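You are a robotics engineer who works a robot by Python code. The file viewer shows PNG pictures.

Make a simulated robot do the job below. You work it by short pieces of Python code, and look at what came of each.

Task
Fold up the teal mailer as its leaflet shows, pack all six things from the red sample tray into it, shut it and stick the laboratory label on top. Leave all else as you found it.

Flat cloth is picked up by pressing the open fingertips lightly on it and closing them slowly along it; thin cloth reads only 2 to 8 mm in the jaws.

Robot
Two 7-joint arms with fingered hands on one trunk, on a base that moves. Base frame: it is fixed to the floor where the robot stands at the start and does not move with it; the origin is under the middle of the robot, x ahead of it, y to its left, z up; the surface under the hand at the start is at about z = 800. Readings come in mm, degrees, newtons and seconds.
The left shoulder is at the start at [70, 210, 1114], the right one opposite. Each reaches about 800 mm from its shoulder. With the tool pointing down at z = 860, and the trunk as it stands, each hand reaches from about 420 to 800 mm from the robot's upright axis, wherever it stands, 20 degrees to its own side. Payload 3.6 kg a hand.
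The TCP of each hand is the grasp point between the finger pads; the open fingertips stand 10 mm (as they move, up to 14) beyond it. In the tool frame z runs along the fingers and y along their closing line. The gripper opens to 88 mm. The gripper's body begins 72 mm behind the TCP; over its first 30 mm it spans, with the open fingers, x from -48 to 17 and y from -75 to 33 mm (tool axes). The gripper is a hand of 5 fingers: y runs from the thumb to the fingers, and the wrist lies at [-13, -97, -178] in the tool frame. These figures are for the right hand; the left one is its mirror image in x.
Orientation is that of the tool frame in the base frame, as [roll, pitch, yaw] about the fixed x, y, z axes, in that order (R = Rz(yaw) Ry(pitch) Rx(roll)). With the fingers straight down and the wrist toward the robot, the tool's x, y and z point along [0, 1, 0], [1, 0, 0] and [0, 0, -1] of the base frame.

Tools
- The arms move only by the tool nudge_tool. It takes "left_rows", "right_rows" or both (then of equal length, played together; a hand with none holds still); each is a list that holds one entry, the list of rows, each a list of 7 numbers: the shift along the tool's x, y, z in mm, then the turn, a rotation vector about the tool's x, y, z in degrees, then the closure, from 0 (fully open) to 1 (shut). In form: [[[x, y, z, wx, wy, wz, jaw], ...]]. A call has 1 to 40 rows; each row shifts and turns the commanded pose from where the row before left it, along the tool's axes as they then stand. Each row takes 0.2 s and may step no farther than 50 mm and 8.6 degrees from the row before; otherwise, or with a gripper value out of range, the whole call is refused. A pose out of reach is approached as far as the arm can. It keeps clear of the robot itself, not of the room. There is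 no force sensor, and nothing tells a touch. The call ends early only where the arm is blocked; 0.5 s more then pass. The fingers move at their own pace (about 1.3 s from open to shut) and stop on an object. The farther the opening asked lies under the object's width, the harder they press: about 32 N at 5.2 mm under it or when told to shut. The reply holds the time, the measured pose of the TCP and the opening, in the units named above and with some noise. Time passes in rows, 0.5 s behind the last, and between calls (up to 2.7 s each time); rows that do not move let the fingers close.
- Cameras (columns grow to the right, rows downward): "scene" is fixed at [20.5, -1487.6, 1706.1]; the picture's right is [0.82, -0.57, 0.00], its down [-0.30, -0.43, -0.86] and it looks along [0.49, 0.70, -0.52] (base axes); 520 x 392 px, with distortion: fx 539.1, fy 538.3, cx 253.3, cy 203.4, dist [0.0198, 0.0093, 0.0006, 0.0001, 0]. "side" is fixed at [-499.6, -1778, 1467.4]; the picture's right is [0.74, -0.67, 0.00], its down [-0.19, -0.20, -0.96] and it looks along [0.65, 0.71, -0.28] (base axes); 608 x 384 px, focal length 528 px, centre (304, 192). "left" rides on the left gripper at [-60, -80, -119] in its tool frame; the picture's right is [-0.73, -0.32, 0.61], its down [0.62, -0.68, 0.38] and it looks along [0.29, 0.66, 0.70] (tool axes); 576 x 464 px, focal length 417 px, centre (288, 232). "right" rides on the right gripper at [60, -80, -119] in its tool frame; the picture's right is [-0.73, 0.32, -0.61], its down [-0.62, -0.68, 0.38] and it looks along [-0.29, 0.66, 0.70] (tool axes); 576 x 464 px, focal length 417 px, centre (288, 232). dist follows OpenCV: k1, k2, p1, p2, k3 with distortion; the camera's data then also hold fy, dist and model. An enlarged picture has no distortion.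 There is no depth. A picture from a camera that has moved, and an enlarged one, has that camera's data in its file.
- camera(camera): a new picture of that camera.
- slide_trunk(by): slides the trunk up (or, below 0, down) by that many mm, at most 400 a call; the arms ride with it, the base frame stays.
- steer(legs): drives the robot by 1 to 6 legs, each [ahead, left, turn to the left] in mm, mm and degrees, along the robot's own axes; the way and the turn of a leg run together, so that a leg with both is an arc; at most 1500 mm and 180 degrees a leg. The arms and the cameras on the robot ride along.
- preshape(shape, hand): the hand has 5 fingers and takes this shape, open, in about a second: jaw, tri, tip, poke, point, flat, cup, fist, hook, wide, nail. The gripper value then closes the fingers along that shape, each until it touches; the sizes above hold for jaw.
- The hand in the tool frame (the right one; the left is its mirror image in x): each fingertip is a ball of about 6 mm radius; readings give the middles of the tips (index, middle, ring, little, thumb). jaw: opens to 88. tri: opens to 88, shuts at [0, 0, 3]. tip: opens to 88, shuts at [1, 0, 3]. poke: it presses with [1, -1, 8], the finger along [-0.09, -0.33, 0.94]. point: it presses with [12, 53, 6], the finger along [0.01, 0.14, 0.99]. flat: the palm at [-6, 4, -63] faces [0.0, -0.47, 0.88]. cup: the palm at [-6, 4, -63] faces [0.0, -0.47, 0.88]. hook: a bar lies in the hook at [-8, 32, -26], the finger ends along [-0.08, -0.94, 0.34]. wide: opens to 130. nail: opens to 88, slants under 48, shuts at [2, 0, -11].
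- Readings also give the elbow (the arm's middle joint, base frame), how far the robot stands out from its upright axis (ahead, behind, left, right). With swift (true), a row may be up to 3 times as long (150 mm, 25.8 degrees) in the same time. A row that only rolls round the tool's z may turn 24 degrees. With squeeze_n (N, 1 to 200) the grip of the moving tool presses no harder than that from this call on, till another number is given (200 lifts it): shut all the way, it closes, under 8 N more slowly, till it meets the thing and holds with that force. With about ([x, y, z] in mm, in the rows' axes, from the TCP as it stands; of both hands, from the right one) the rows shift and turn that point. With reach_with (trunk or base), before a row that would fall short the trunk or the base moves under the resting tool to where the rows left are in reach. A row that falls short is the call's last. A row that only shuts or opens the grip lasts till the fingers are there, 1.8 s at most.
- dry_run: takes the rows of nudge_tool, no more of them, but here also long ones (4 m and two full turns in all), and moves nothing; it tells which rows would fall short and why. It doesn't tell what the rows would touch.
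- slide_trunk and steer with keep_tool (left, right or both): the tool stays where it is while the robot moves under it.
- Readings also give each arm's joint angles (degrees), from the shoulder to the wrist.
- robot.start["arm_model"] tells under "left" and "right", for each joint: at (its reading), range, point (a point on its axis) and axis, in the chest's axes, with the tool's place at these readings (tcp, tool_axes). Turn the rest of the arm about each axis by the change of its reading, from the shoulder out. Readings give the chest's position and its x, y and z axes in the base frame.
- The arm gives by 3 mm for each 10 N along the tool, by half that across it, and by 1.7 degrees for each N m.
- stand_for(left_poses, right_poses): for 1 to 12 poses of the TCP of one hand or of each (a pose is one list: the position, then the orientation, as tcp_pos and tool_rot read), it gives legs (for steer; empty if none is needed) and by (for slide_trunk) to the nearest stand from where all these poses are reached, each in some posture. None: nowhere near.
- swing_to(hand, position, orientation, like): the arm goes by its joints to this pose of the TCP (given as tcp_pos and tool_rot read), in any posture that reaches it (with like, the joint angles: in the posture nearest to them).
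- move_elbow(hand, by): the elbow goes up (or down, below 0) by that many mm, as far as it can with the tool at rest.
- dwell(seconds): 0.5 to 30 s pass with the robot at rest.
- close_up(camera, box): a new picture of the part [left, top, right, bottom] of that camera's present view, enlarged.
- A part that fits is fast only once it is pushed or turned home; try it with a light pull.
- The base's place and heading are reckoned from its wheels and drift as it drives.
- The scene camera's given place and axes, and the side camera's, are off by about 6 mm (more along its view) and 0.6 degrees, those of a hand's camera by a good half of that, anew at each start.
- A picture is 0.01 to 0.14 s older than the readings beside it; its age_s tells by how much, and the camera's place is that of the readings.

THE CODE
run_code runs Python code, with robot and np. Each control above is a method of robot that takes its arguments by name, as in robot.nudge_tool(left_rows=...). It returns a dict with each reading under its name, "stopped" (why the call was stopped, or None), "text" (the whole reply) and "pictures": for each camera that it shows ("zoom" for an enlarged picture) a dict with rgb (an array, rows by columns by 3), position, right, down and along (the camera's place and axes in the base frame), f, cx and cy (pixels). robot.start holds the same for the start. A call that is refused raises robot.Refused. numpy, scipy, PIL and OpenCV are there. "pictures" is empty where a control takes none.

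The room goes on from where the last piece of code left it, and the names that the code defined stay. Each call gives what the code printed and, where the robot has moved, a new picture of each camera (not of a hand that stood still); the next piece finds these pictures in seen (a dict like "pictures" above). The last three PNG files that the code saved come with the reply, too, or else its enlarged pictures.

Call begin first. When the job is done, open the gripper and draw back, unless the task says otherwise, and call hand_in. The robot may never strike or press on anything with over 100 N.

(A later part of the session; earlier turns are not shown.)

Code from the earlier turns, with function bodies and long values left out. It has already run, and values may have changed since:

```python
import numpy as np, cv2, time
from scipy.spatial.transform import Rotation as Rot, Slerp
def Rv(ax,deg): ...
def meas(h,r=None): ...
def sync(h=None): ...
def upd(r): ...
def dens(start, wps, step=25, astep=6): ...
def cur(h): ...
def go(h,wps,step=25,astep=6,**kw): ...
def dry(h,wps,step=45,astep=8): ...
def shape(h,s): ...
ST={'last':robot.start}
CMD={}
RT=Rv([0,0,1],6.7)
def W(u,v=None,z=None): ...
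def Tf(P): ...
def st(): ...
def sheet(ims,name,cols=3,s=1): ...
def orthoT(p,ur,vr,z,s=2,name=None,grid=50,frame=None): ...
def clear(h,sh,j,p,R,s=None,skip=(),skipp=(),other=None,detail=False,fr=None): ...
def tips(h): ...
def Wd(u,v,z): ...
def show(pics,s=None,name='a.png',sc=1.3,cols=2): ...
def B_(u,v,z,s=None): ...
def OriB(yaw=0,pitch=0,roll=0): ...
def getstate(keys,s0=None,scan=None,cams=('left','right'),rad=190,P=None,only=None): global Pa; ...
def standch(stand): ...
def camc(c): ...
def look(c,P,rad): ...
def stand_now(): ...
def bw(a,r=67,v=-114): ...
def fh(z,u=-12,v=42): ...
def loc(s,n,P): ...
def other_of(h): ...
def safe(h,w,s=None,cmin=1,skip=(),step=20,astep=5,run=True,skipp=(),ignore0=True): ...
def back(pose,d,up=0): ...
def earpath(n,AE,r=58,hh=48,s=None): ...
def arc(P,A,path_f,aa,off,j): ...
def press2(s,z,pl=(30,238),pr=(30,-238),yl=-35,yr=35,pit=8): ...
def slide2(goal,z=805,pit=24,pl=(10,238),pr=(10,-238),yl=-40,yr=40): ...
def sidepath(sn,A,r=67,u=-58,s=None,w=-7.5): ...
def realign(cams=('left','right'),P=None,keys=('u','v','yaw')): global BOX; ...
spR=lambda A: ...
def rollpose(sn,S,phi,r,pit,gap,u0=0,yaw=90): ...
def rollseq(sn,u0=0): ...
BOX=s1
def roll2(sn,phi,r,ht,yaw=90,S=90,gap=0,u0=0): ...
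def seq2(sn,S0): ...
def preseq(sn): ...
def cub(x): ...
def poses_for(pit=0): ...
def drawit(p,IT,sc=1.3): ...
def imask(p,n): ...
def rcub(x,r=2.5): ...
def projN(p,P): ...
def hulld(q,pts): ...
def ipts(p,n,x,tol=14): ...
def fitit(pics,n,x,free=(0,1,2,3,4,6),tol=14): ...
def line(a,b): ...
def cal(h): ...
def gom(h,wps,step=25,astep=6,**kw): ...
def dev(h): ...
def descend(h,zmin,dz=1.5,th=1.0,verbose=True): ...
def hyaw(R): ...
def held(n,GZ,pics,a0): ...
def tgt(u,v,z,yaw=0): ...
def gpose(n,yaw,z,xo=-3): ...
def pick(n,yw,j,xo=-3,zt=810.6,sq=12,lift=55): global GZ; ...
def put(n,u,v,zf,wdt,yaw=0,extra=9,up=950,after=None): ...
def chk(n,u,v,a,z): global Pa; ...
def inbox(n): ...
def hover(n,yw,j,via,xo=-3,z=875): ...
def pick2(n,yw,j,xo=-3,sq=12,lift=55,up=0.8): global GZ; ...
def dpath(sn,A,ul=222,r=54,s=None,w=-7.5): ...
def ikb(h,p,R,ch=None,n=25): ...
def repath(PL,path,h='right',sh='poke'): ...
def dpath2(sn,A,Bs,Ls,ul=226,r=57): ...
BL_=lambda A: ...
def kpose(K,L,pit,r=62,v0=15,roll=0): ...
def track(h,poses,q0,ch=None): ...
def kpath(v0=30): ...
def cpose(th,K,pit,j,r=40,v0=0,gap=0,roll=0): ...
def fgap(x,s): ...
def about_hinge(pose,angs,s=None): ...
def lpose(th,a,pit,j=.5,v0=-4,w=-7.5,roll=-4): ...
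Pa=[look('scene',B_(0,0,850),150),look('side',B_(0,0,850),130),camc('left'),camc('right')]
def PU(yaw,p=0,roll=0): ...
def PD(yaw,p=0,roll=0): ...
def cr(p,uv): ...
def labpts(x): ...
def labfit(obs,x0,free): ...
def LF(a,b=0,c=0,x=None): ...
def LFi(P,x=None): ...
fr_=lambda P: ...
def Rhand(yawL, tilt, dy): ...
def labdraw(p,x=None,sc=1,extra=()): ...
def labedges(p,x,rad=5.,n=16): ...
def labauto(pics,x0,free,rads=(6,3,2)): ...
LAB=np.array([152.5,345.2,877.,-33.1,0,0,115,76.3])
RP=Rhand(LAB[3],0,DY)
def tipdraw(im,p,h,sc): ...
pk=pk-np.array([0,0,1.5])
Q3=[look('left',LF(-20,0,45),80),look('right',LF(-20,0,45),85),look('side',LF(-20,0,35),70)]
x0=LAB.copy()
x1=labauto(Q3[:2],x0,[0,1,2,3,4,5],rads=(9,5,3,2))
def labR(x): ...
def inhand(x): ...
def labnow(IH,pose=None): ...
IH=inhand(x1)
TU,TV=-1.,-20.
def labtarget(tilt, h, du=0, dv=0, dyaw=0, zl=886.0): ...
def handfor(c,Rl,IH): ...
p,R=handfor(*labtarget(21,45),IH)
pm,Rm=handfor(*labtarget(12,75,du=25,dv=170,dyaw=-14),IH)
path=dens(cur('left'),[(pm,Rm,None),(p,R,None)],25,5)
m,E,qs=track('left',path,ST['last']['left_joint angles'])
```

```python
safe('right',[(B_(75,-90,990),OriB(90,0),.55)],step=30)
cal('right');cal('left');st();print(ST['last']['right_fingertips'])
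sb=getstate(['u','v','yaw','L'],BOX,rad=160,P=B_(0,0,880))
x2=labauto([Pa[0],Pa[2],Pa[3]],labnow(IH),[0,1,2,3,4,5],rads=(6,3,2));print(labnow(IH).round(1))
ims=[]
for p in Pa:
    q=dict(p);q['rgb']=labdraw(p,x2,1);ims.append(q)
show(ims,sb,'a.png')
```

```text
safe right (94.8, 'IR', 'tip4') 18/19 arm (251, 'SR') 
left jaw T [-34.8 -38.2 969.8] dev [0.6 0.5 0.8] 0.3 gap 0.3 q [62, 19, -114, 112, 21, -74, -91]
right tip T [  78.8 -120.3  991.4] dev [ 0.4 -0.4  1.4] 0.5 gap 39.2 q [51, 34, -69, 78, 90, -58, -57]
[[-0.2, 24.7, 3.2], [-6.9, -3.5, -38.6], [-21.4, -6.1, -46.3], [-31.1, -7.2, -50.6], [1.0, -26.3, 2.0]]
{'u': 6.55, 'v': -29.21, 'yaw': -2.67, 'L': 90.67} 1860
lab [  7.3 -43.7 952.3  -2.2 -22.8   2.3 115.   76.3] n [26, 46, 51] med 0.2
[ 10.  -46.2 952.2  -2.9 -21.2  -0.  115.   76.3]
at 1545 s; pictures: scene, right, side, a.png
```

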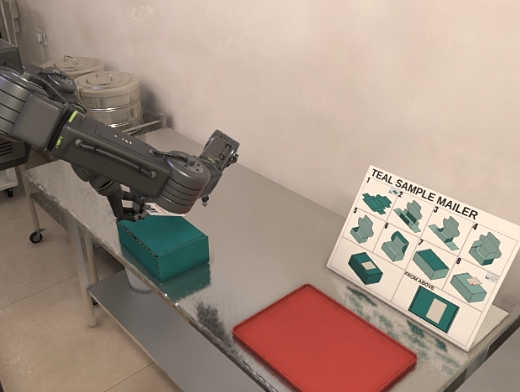

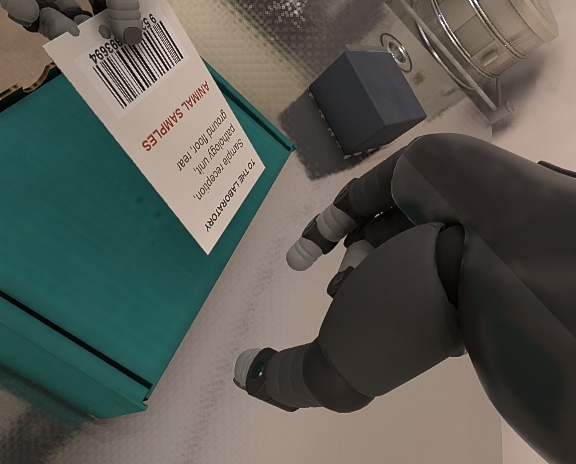

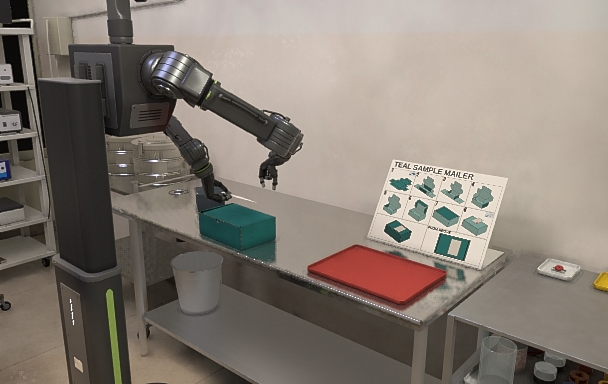

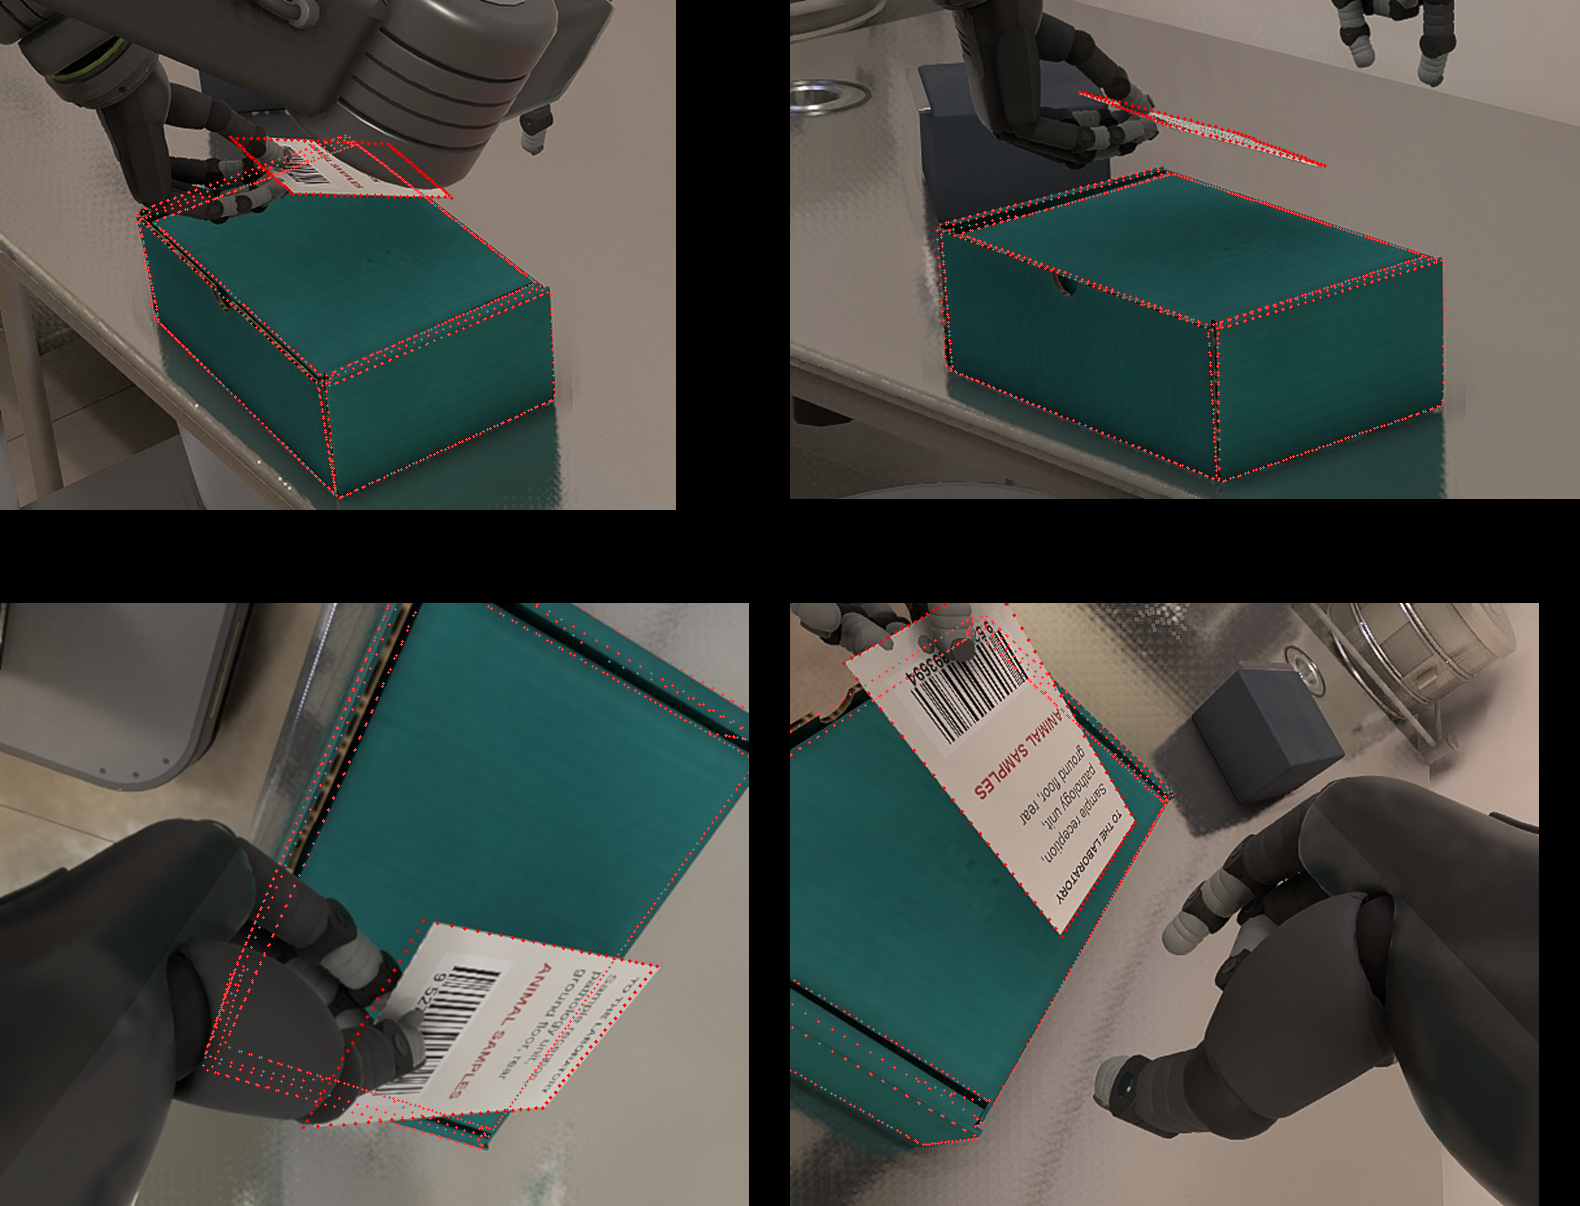

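```python
BOX.update(u=7.2,v=-27.,yaw=-2.7,L=90.7)
IH=inhand(x2)
p,R=handfor(*labtarget(21,11),IH)
gom('left',[(p,R,None)],8,2);upd(robot.dwell(seconds=.5));print(dev('left').round(1));st()
def relfit(cams=('scene','left','right')):
    global Pa,x2
    Pa=[look('scene',B_(0,0,880),150),look('side',B_(0,0,880),130),camc('left'),camc('right')]
    x2=labauto([Pa[0],Pa[2],Pa[3]],labnow(IH),[0,1,2,3,4,5],rads=(6,3,2))
    P=labpts(x2);Rb=RT@Rv([0,0,1],BOX['yaw']);print('corners in box',((P-B_(0,0,0))@Rb).round(1).tolist())
relfit()
fb=lambda P:B_(0,0,0)+P@(RT@Rv([0,0,1],BOX['yaw'])).T
ims=[orthoT(q,(-95,95),(-135,135),886.5,s=3,grid=20,frame=fb) for q in Pa]
sheet(ims,'a.png',2,1)
sheet([labdraw(q,x2,1.3) for q in Pa],'b.png',2,1)
```

```text
[-0.8 -0.1 -0. ]
left jaw T [-34.4 -41.3 933.6] dev [-0.3  0.4  0.7] 0.3 gap 0.3 q [57, 18, -116, 105, 14, -68, -89]
right tip T [  78.8 -120.3  991.4] dev [ 0.4 -0.4  1.4] 0.5 gap 39.2 q [51, 34, -69, 78, 90, -58, -57]
lab [  9.2 -47.3 917.2  -2.8 -21.6   0.2 115.   76.3] n [49, 31, 54] med 0.15
corners in box [[-50.7, -58.2, 938.2], [-50.4, 18.1, 938.4], [56.5, 17.9, 896.2], [56.3, -58.4, 895.9]]
at 1547 s; pictures: scene, left, side, a.png, b.png
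```

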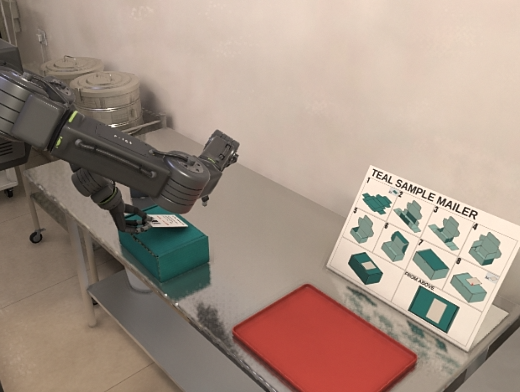

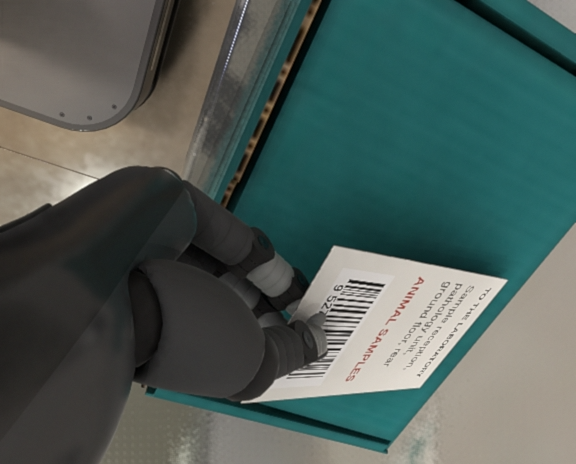

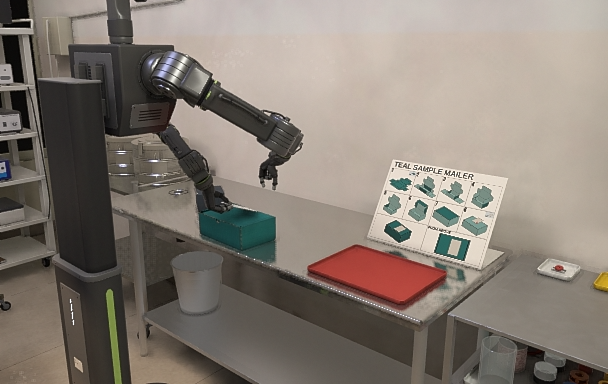

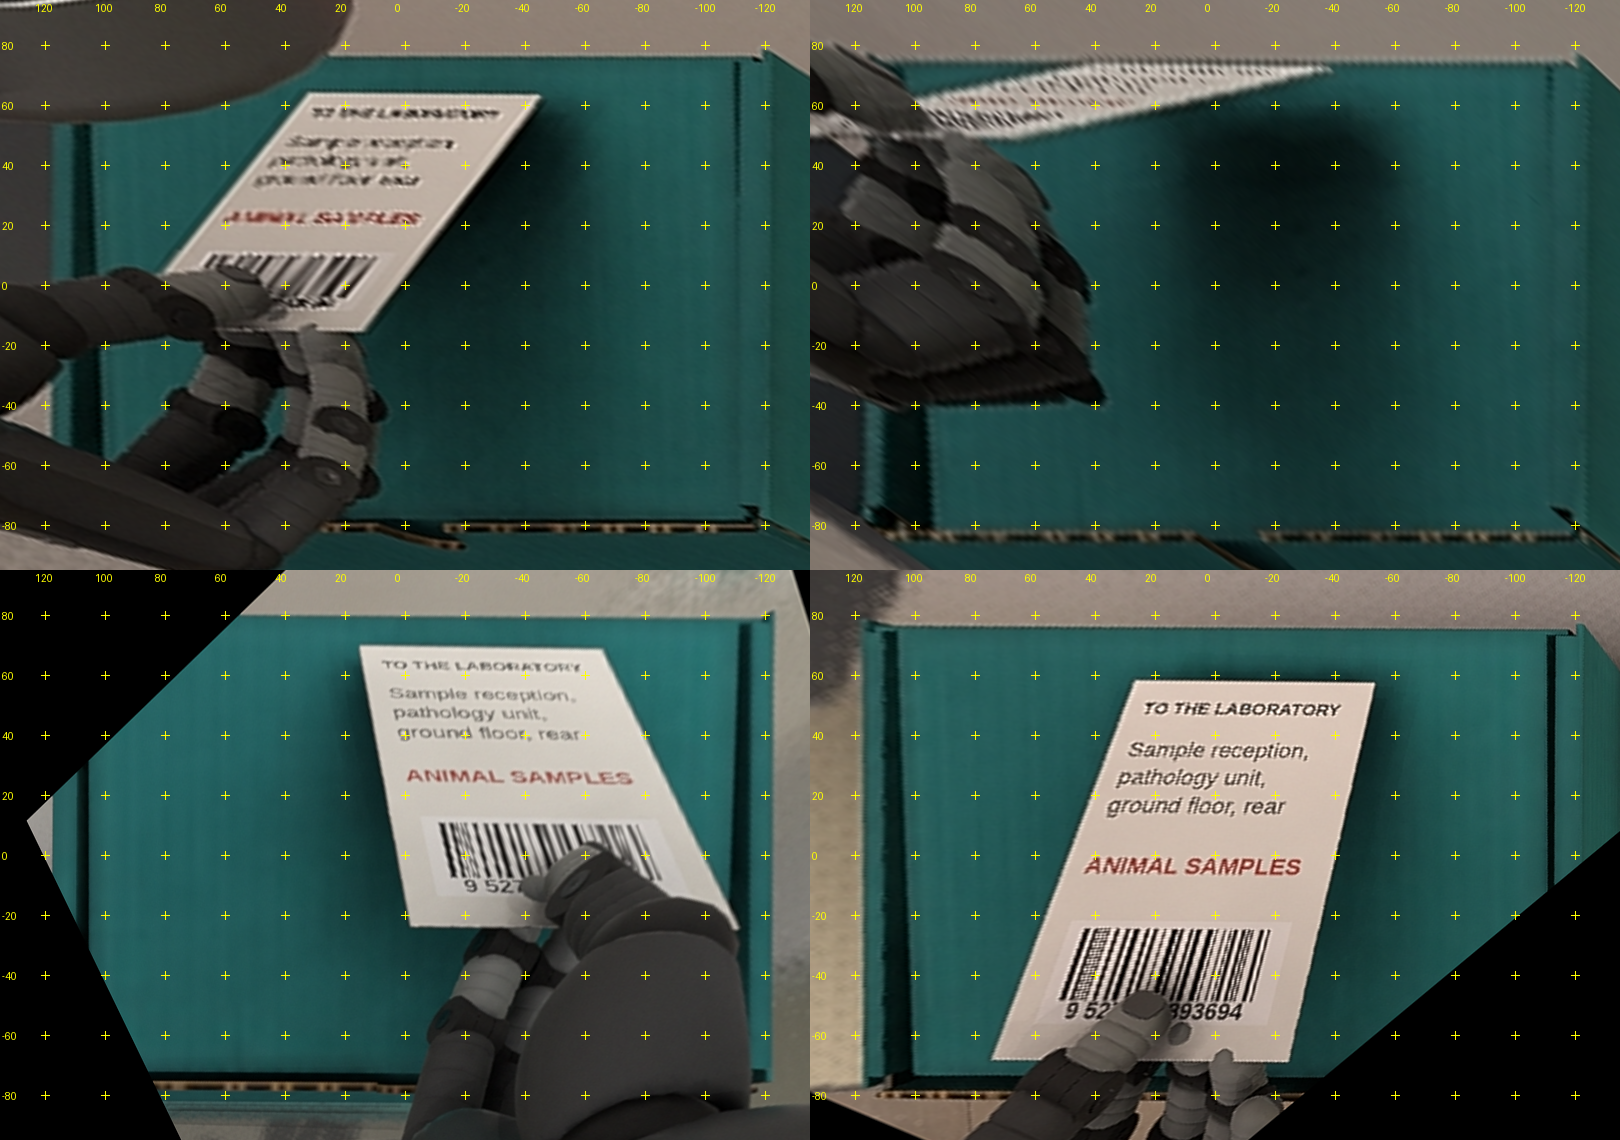

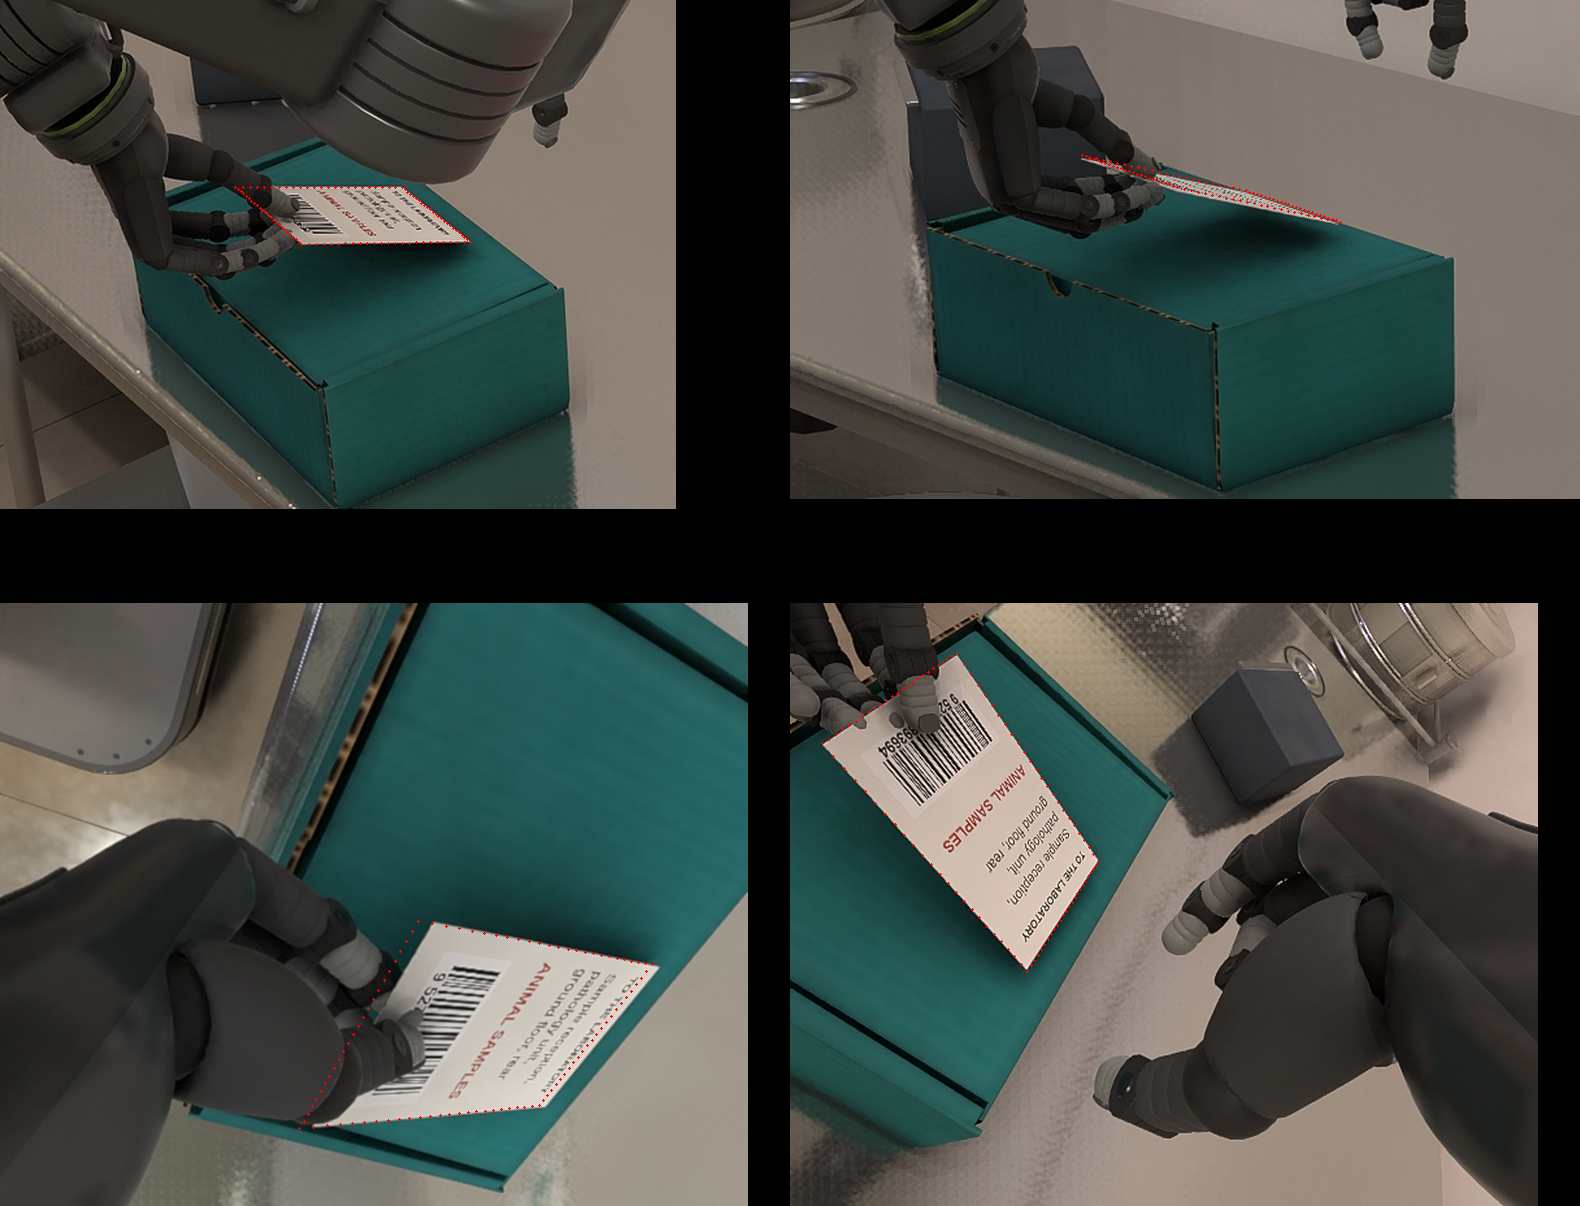

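```python
BOX.update(u=7.0,v=-29.2)
IH=inhand(x2)
p,R=handfor(*labtarget(20,4),IH);print(clear('left','jaw',1,*handfor(*labtarget(20,0),IH),detail=True)[:2])
gom('left',[(p,R,None)],3,1)
p,R=handfor(*labtarget(20,0),IH)
gom('left',[(p,R,None)],2,1);print(dev('left').round(1))
RQ=OriB(90,0)@Rv([1,0,0],0)
ft=np.array(ST['last']['right_fingertips']);MID=(ft[0]+ft[4])/2;print(MID,ft[0]-ft[4])
RQ=OriB(90,-1.2)
print([(RQ@f)[2].round(1) for f in ft[[0,4]]])
pq=B_(TU+57.5-9,TV,905)-RQ@MID
print(clear('right','tip',.55,pq,RQ,detail=True,other=other_of('right')))
gom('right',[(pq+Wd(5,-10,35),RQ,None,20),(pq,RQ,None,8)],15,4);upd(robot.dwell(seconds=.5));print(dev('right').round(1))
Rb=RT@Rv([0,0,1],BOX['yaw']);print(((tips('right')[[0,4]]-B_(0,0,0))@Rb).round(1))
relfit()
sheet([tipdraw(labdraw(q,x2,1.3),q,'right',1.3) for q in Pa],'b.png',2,1)
```

```text
[(5.6, 'F', 'f1'), (8.3, 'K', 'f1')]
[0.4 0.5 0. ]
[ 0.4 -0.8  2.6] [-1.2 51.   1.2]
[np.float64(-3.7), np.float64(-1.4)]
[(12.5, 'L', 'tip0'), (28.6, 'B', 'tip4'), (57.9, 'DR', 'tip4'), (59.4, 'other', 'f0')]
[ 0.3  0.4 -0.2]
[[ 48.5   5.9 903.6]
 [ 47.1 -45.  906. ]]
lab [  8.5 -48.3 907.9  -2.2 -18.9  -0.2 115.   76.3] n [21, 47, 44] med 0.23
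corners in box [[-51.6, -57.6, 926.6], [-52.3, 18.7, 926.4], [56.5, 19.6, 889.2], [57.2, -56.7, 889.4]]
at 1552 s; pictures: scene, right, left, side, b.png
```

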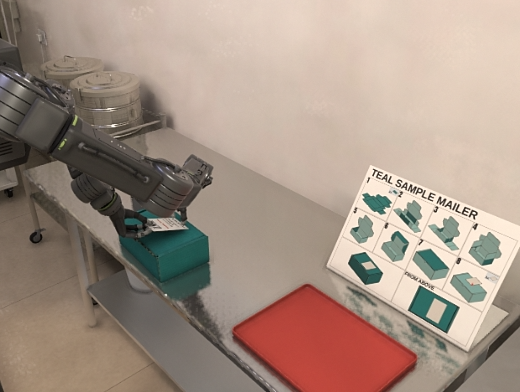

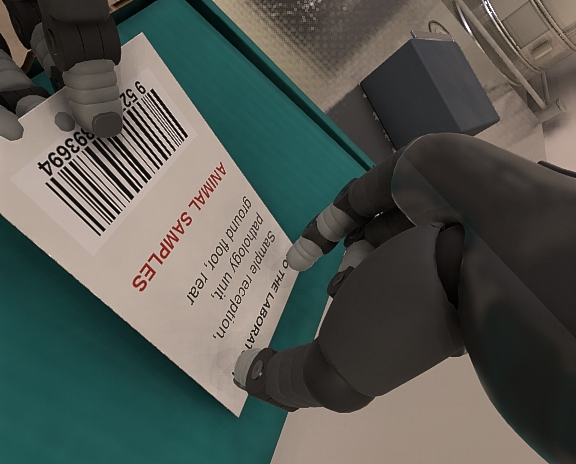

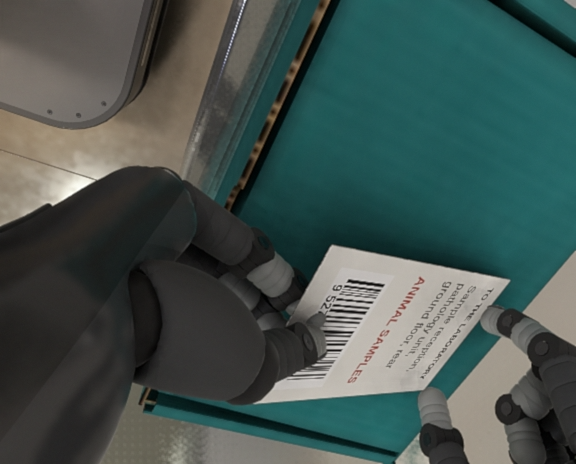

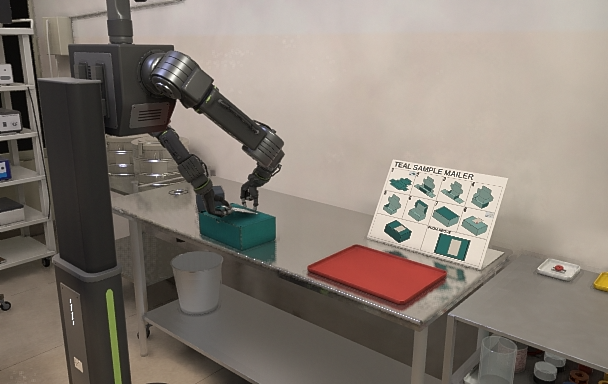

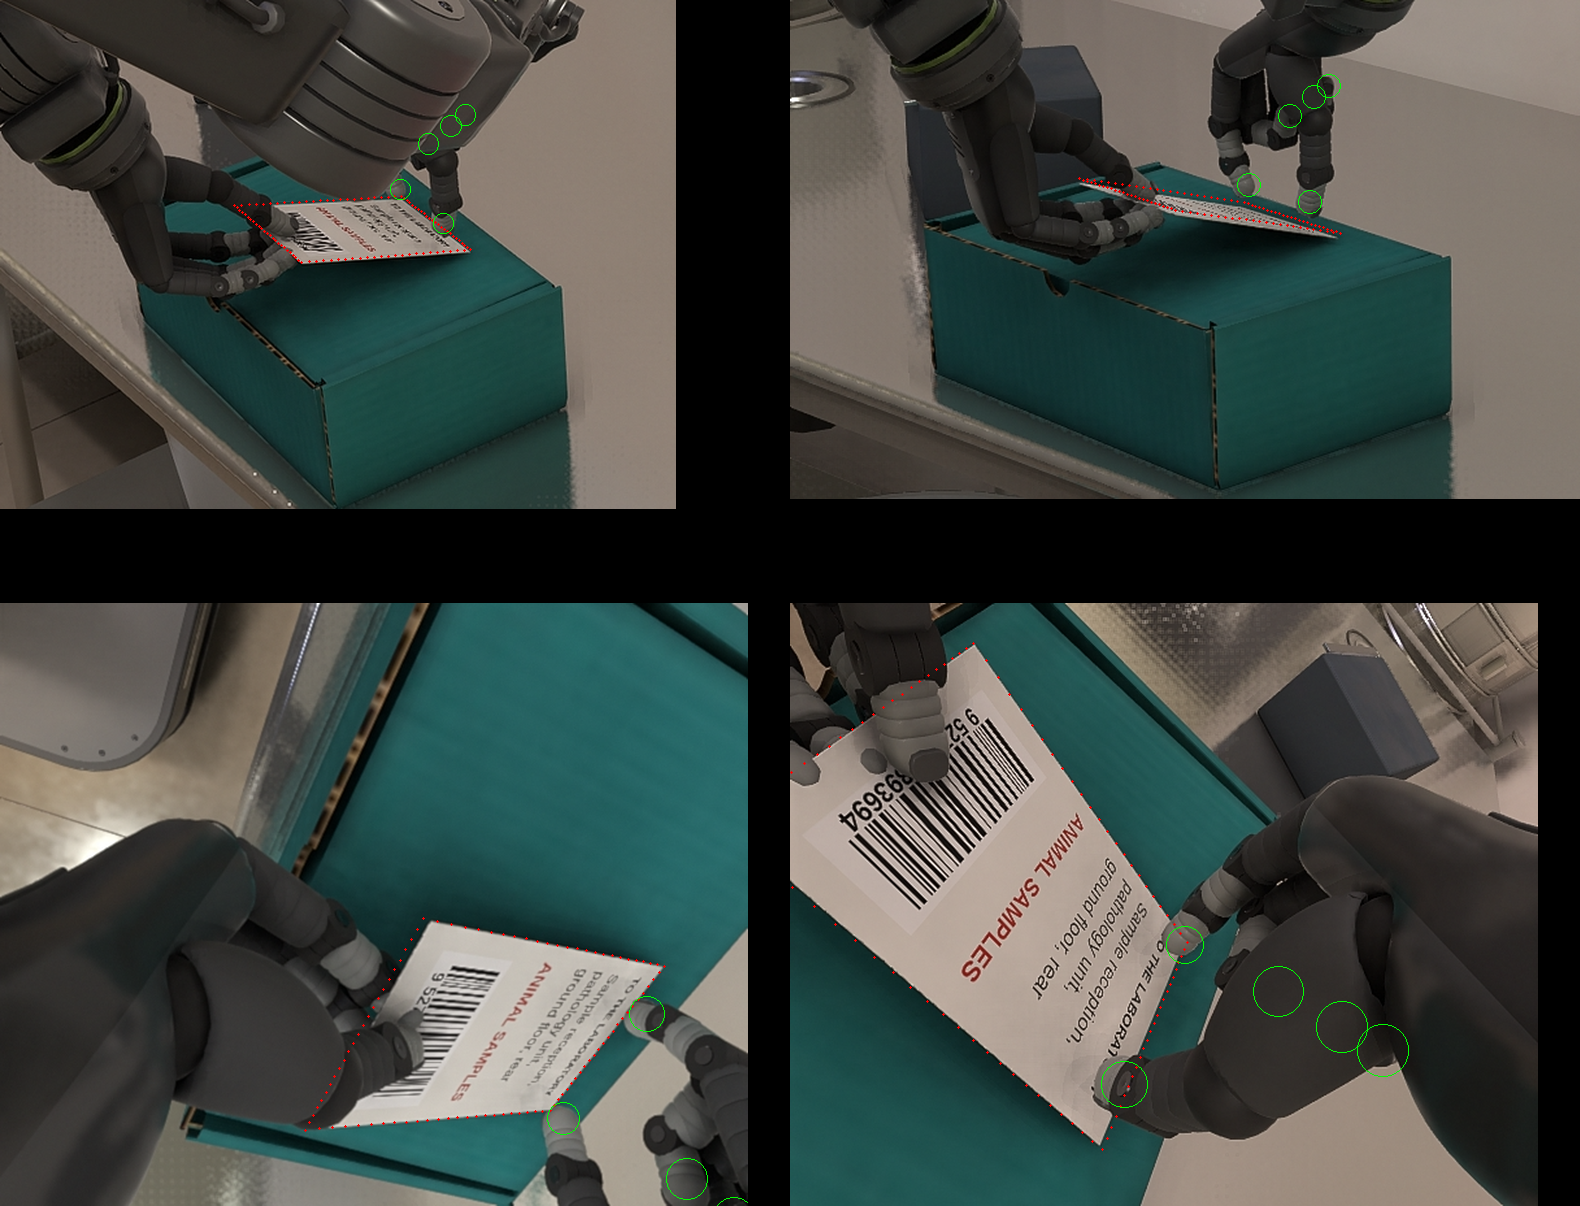

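```python
RQ=OriB(90,1.4);pq=B_(TU+57.5-8.5,TV,901)-RQ@MID
gom('right',[(pq,RQ,None)],3,1.5);cal('right')
def tb(h,idx=(0,4)): return ((tips(h)[list(idx)]-B_(0,0,0))@(RT@Rv([0,0,1],BOX['yaw']))).round(1).tolist()
print(tb('right'))
for k in range(5):
    go('right',[(CMD['right'][0]-[0,0,1.4],None,None)]);upd(robot.dwell(seconds=.5));d=dev('right');print(d.round(1),tb('right'),ST['last']['right_finger_gap'])
    if d[2]>1.3: break
relfit()
sheet([tipdraw(labdraw(q,x2,1.3),q,'right',1.3) for q in Pa],'b.png',2,1)
```

```text
[[47.9, 5.5, 900.5], [46.4, -45.5, 900.6]]
[ 0.1 -1.  -0.4] [[48.0, 4.5, 898.7], [46.5, -46.5, 898.8]] 39.3
[ 0.9 -0.2  0.8] [[48.8, 5.3, 898.5], [47.3, -45.7, 898.7]] 39.3
[ 0.9 -0.4  2. ] [[48.7, 5.1, 898.2], [47.3, -45.9, 898.5]] 39.4
lab [  8.  -49.5 907.3  -3.3 -19.2   0.  115.   76.3] n [36, 42, 42] med 0.13
corners in box [[-52.7, -57.8, 926.2], [-52.0, 18.5, 926.2], [56.6, 17.4, 888.4], [55.9, -58.9, 888.4]]
at 1556 s; pictures: scene, right, side, b.png
```

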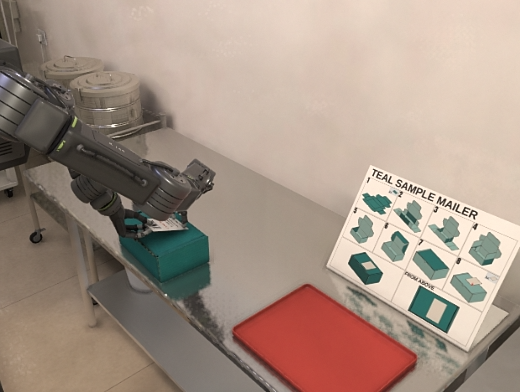

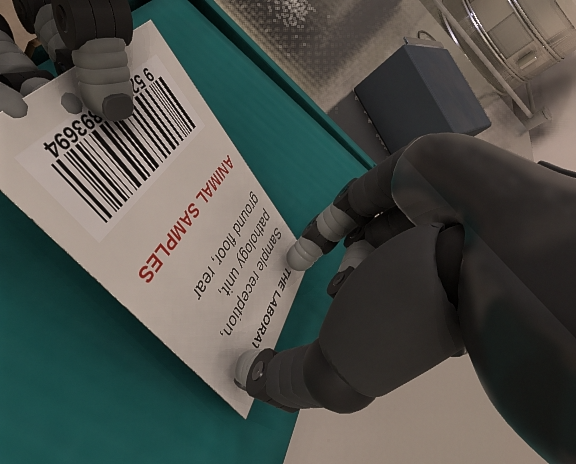

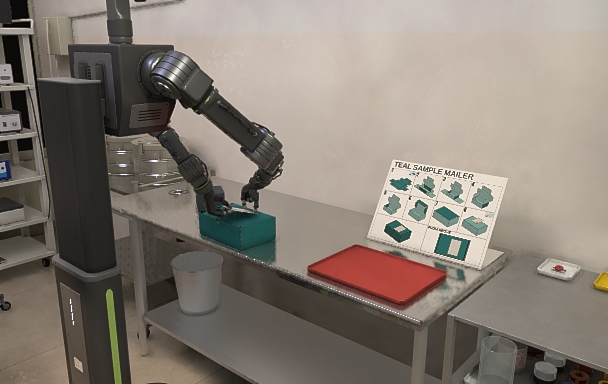

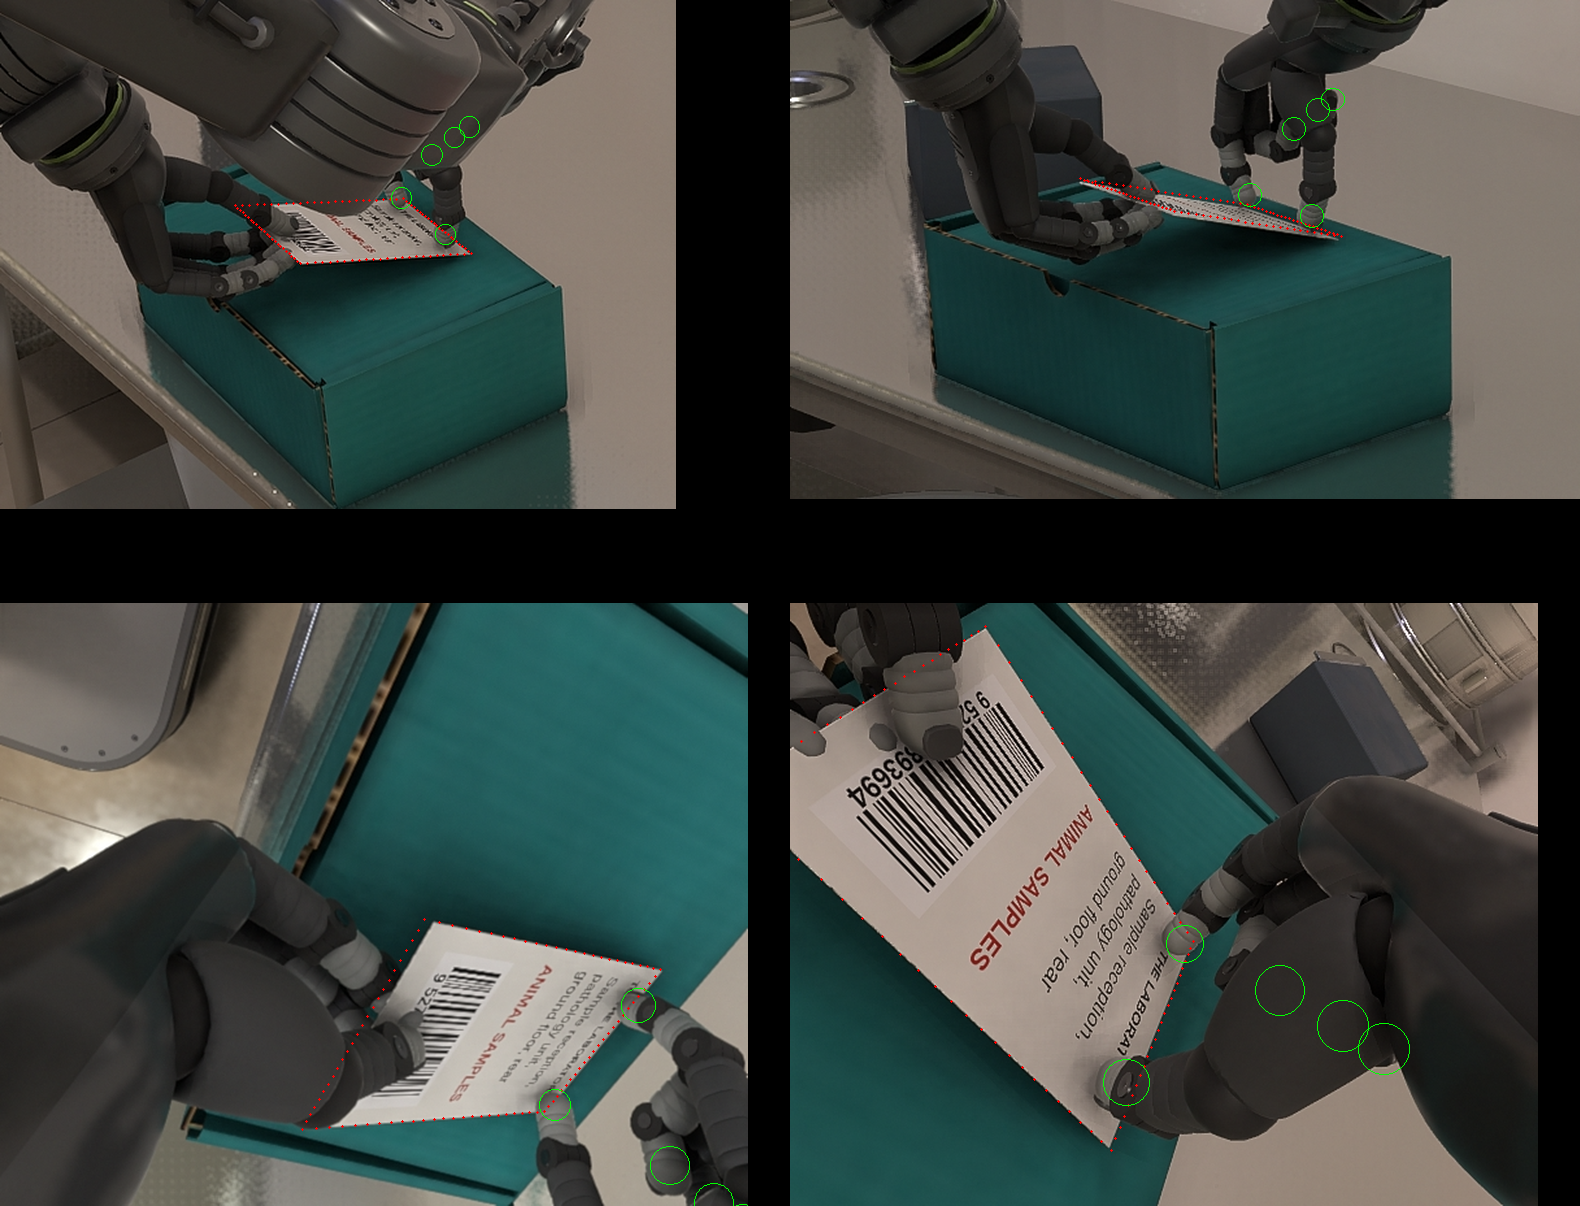

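```python
pL=CMD['left'][0].copy();Rb=RT@Rv([0,0,1],BOX['yaw'])
go('left',[(pL+[0,0,2],None,.93),(pL+[0,0,4],None,.87)],2,2);upd(robot.dwell(seconds=.5))
print(dev('left').round(1),dev('right').round(1),ST['last']['left_finger_gap'],tb('left',(0,1,4)))
Pm=[look('side',B_(0,0,880),110),camc('right')]
go('left',[(pL+Rb@[-12,0,4],None,None,3),(pL+Rb@[-32,0,7],None,None,5)],4,2);upd(robot.dwell(seconds=.5))
print(dev('left').round(1),dev('right').round(1),tb('right'))
Pa=[look('scene',B_(0,0,880),150),look('side',B_(0,0,880),130),camc('left'),camc('right')]
sheet([q['rgb'] for q in Pm+Pa],'b.png',3,1.05)
```

```text
[ 0.5  1.1 -2.1] [1.7 1.  1.3] 10.9 [[-39.9, -9.0, 908.9], [-45.8, -22.9, 909.5], [-34.8, -18.4, 932.9]]
[-0.7 -0.6 -1.2] [-0.4  0.1  0.6] [[47.4, 5.6, 896.9], [46.5, -46.3, 896.0]]
at 1561 s; pictures: scene, left, side, b.png
```

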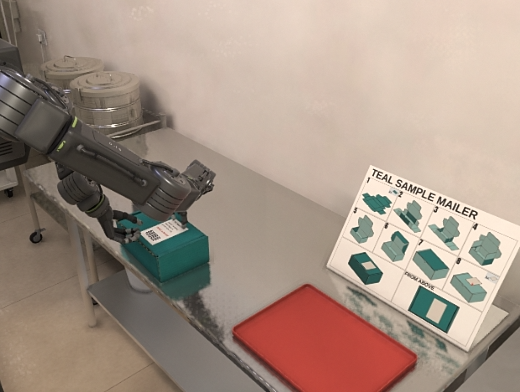

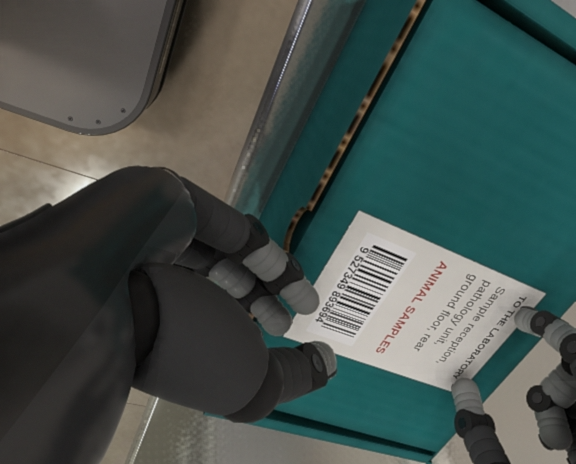

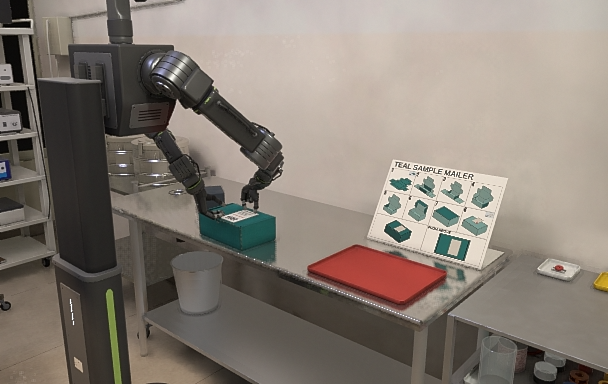

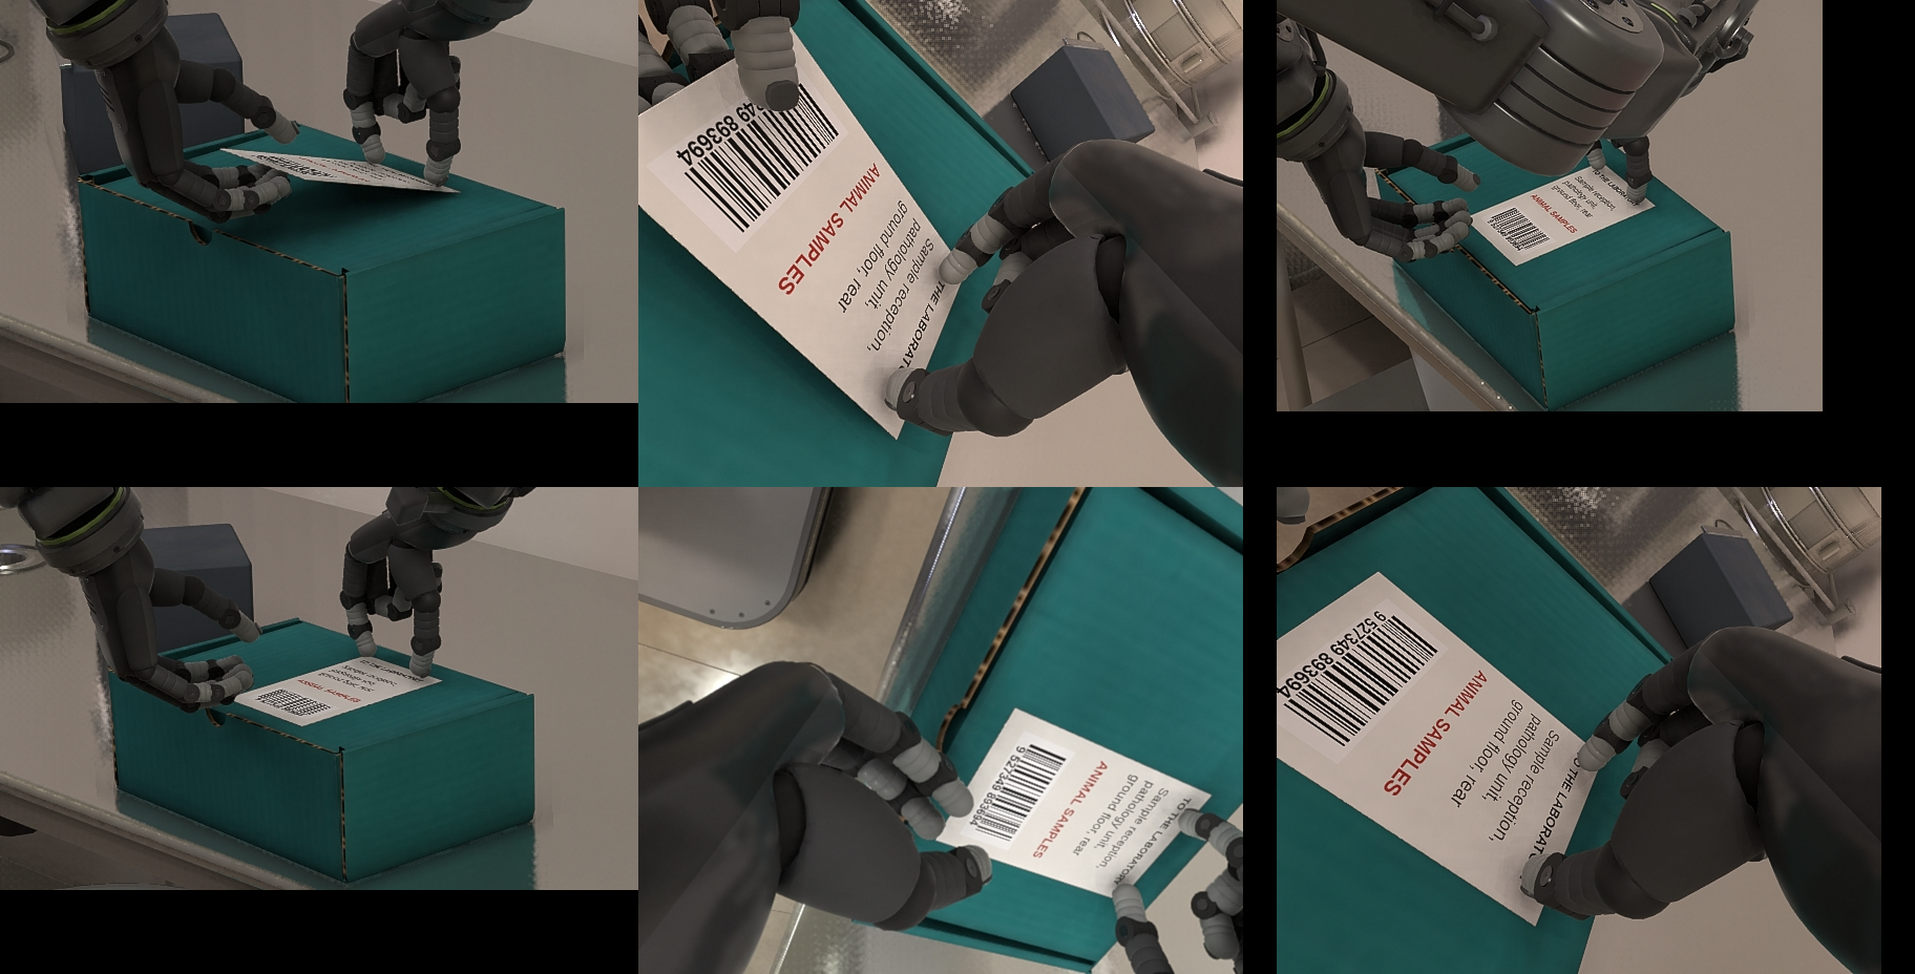

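```python
pL=CMD['left'][0].copy();pR=CMD['right'][0].copy()
go('left',[(pL+Rb@[-4,0,25],None,None)],6,2)
safe('left',[(pL+Rb@[-4,40,60],None,None),(pL+Rb@[10,170,90],Rv([0,0,1],-10)@CMD['left'][1],.5)],step=25)
go('right',[(pR+[0,0,15],None,None,5),(pR+Rb@[10,-60,90],None,None,25)]);upd(robot.dwell(seconds=.5));st()
fb=lambda P:B_(0,0,0)+P@(RT@Rv([0,0,1],BOX['yaw'])).T
def final(z=886.3):
    global Pa,x3
    Pa=[look('scene',B_(0,0,870),150),look('side',B_(0,0,870),130),camc('left'),camc('right')]
    x0=np.r_[Tf(B_(TU,TV,z)),BOX['yaw'],0.7,0,LAB[6:]]
    x3=labauto([Pa[0],Pa[1],Pa[3]],x0,[0,1,2,3,4],rads=(6,3,2))
    P=labpts(x3);print('corners in box',((P-B_(0,0,0))@(RT@Rv([0,0,1],BOX['yaw']))).round(1).tolist())
    sheet([orthoT(q,(-95,95),(-135,135),z,s=3,grid=20,frame=fb) for q in Pa],'a.png',2,1)
final()
```

```text
safe left (47.4, 'F', 'f1') 0/24 arm (221, 'F') 
left jaw T [ -49.8  125.2 1018. ] dev [ 0.2 -1.8  0.9] 0.3 gap 41.7 q [74, 58, -125, 134, 11, -52, -106]
right tip T [  59.9 -110.4  987.6] dev [-1.3  0.4 -0.3] 0.6 gap 39.7 q [50, 36, -70, 83, 90, -55, -55]
lab [  4.6 -47.  884.6  -3.5   1.7   0.  115.   76.3] n [64, 64, 64] med 0.14
corners in box [[-59.6, -55.2, 883.0], [-58.5, 21.1, 883.0], [56.4, 19.5, 886.3], [55.4, -56.8, 886.3]]
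at 1568 s; pictures: scene, right, left, side, a.png
```

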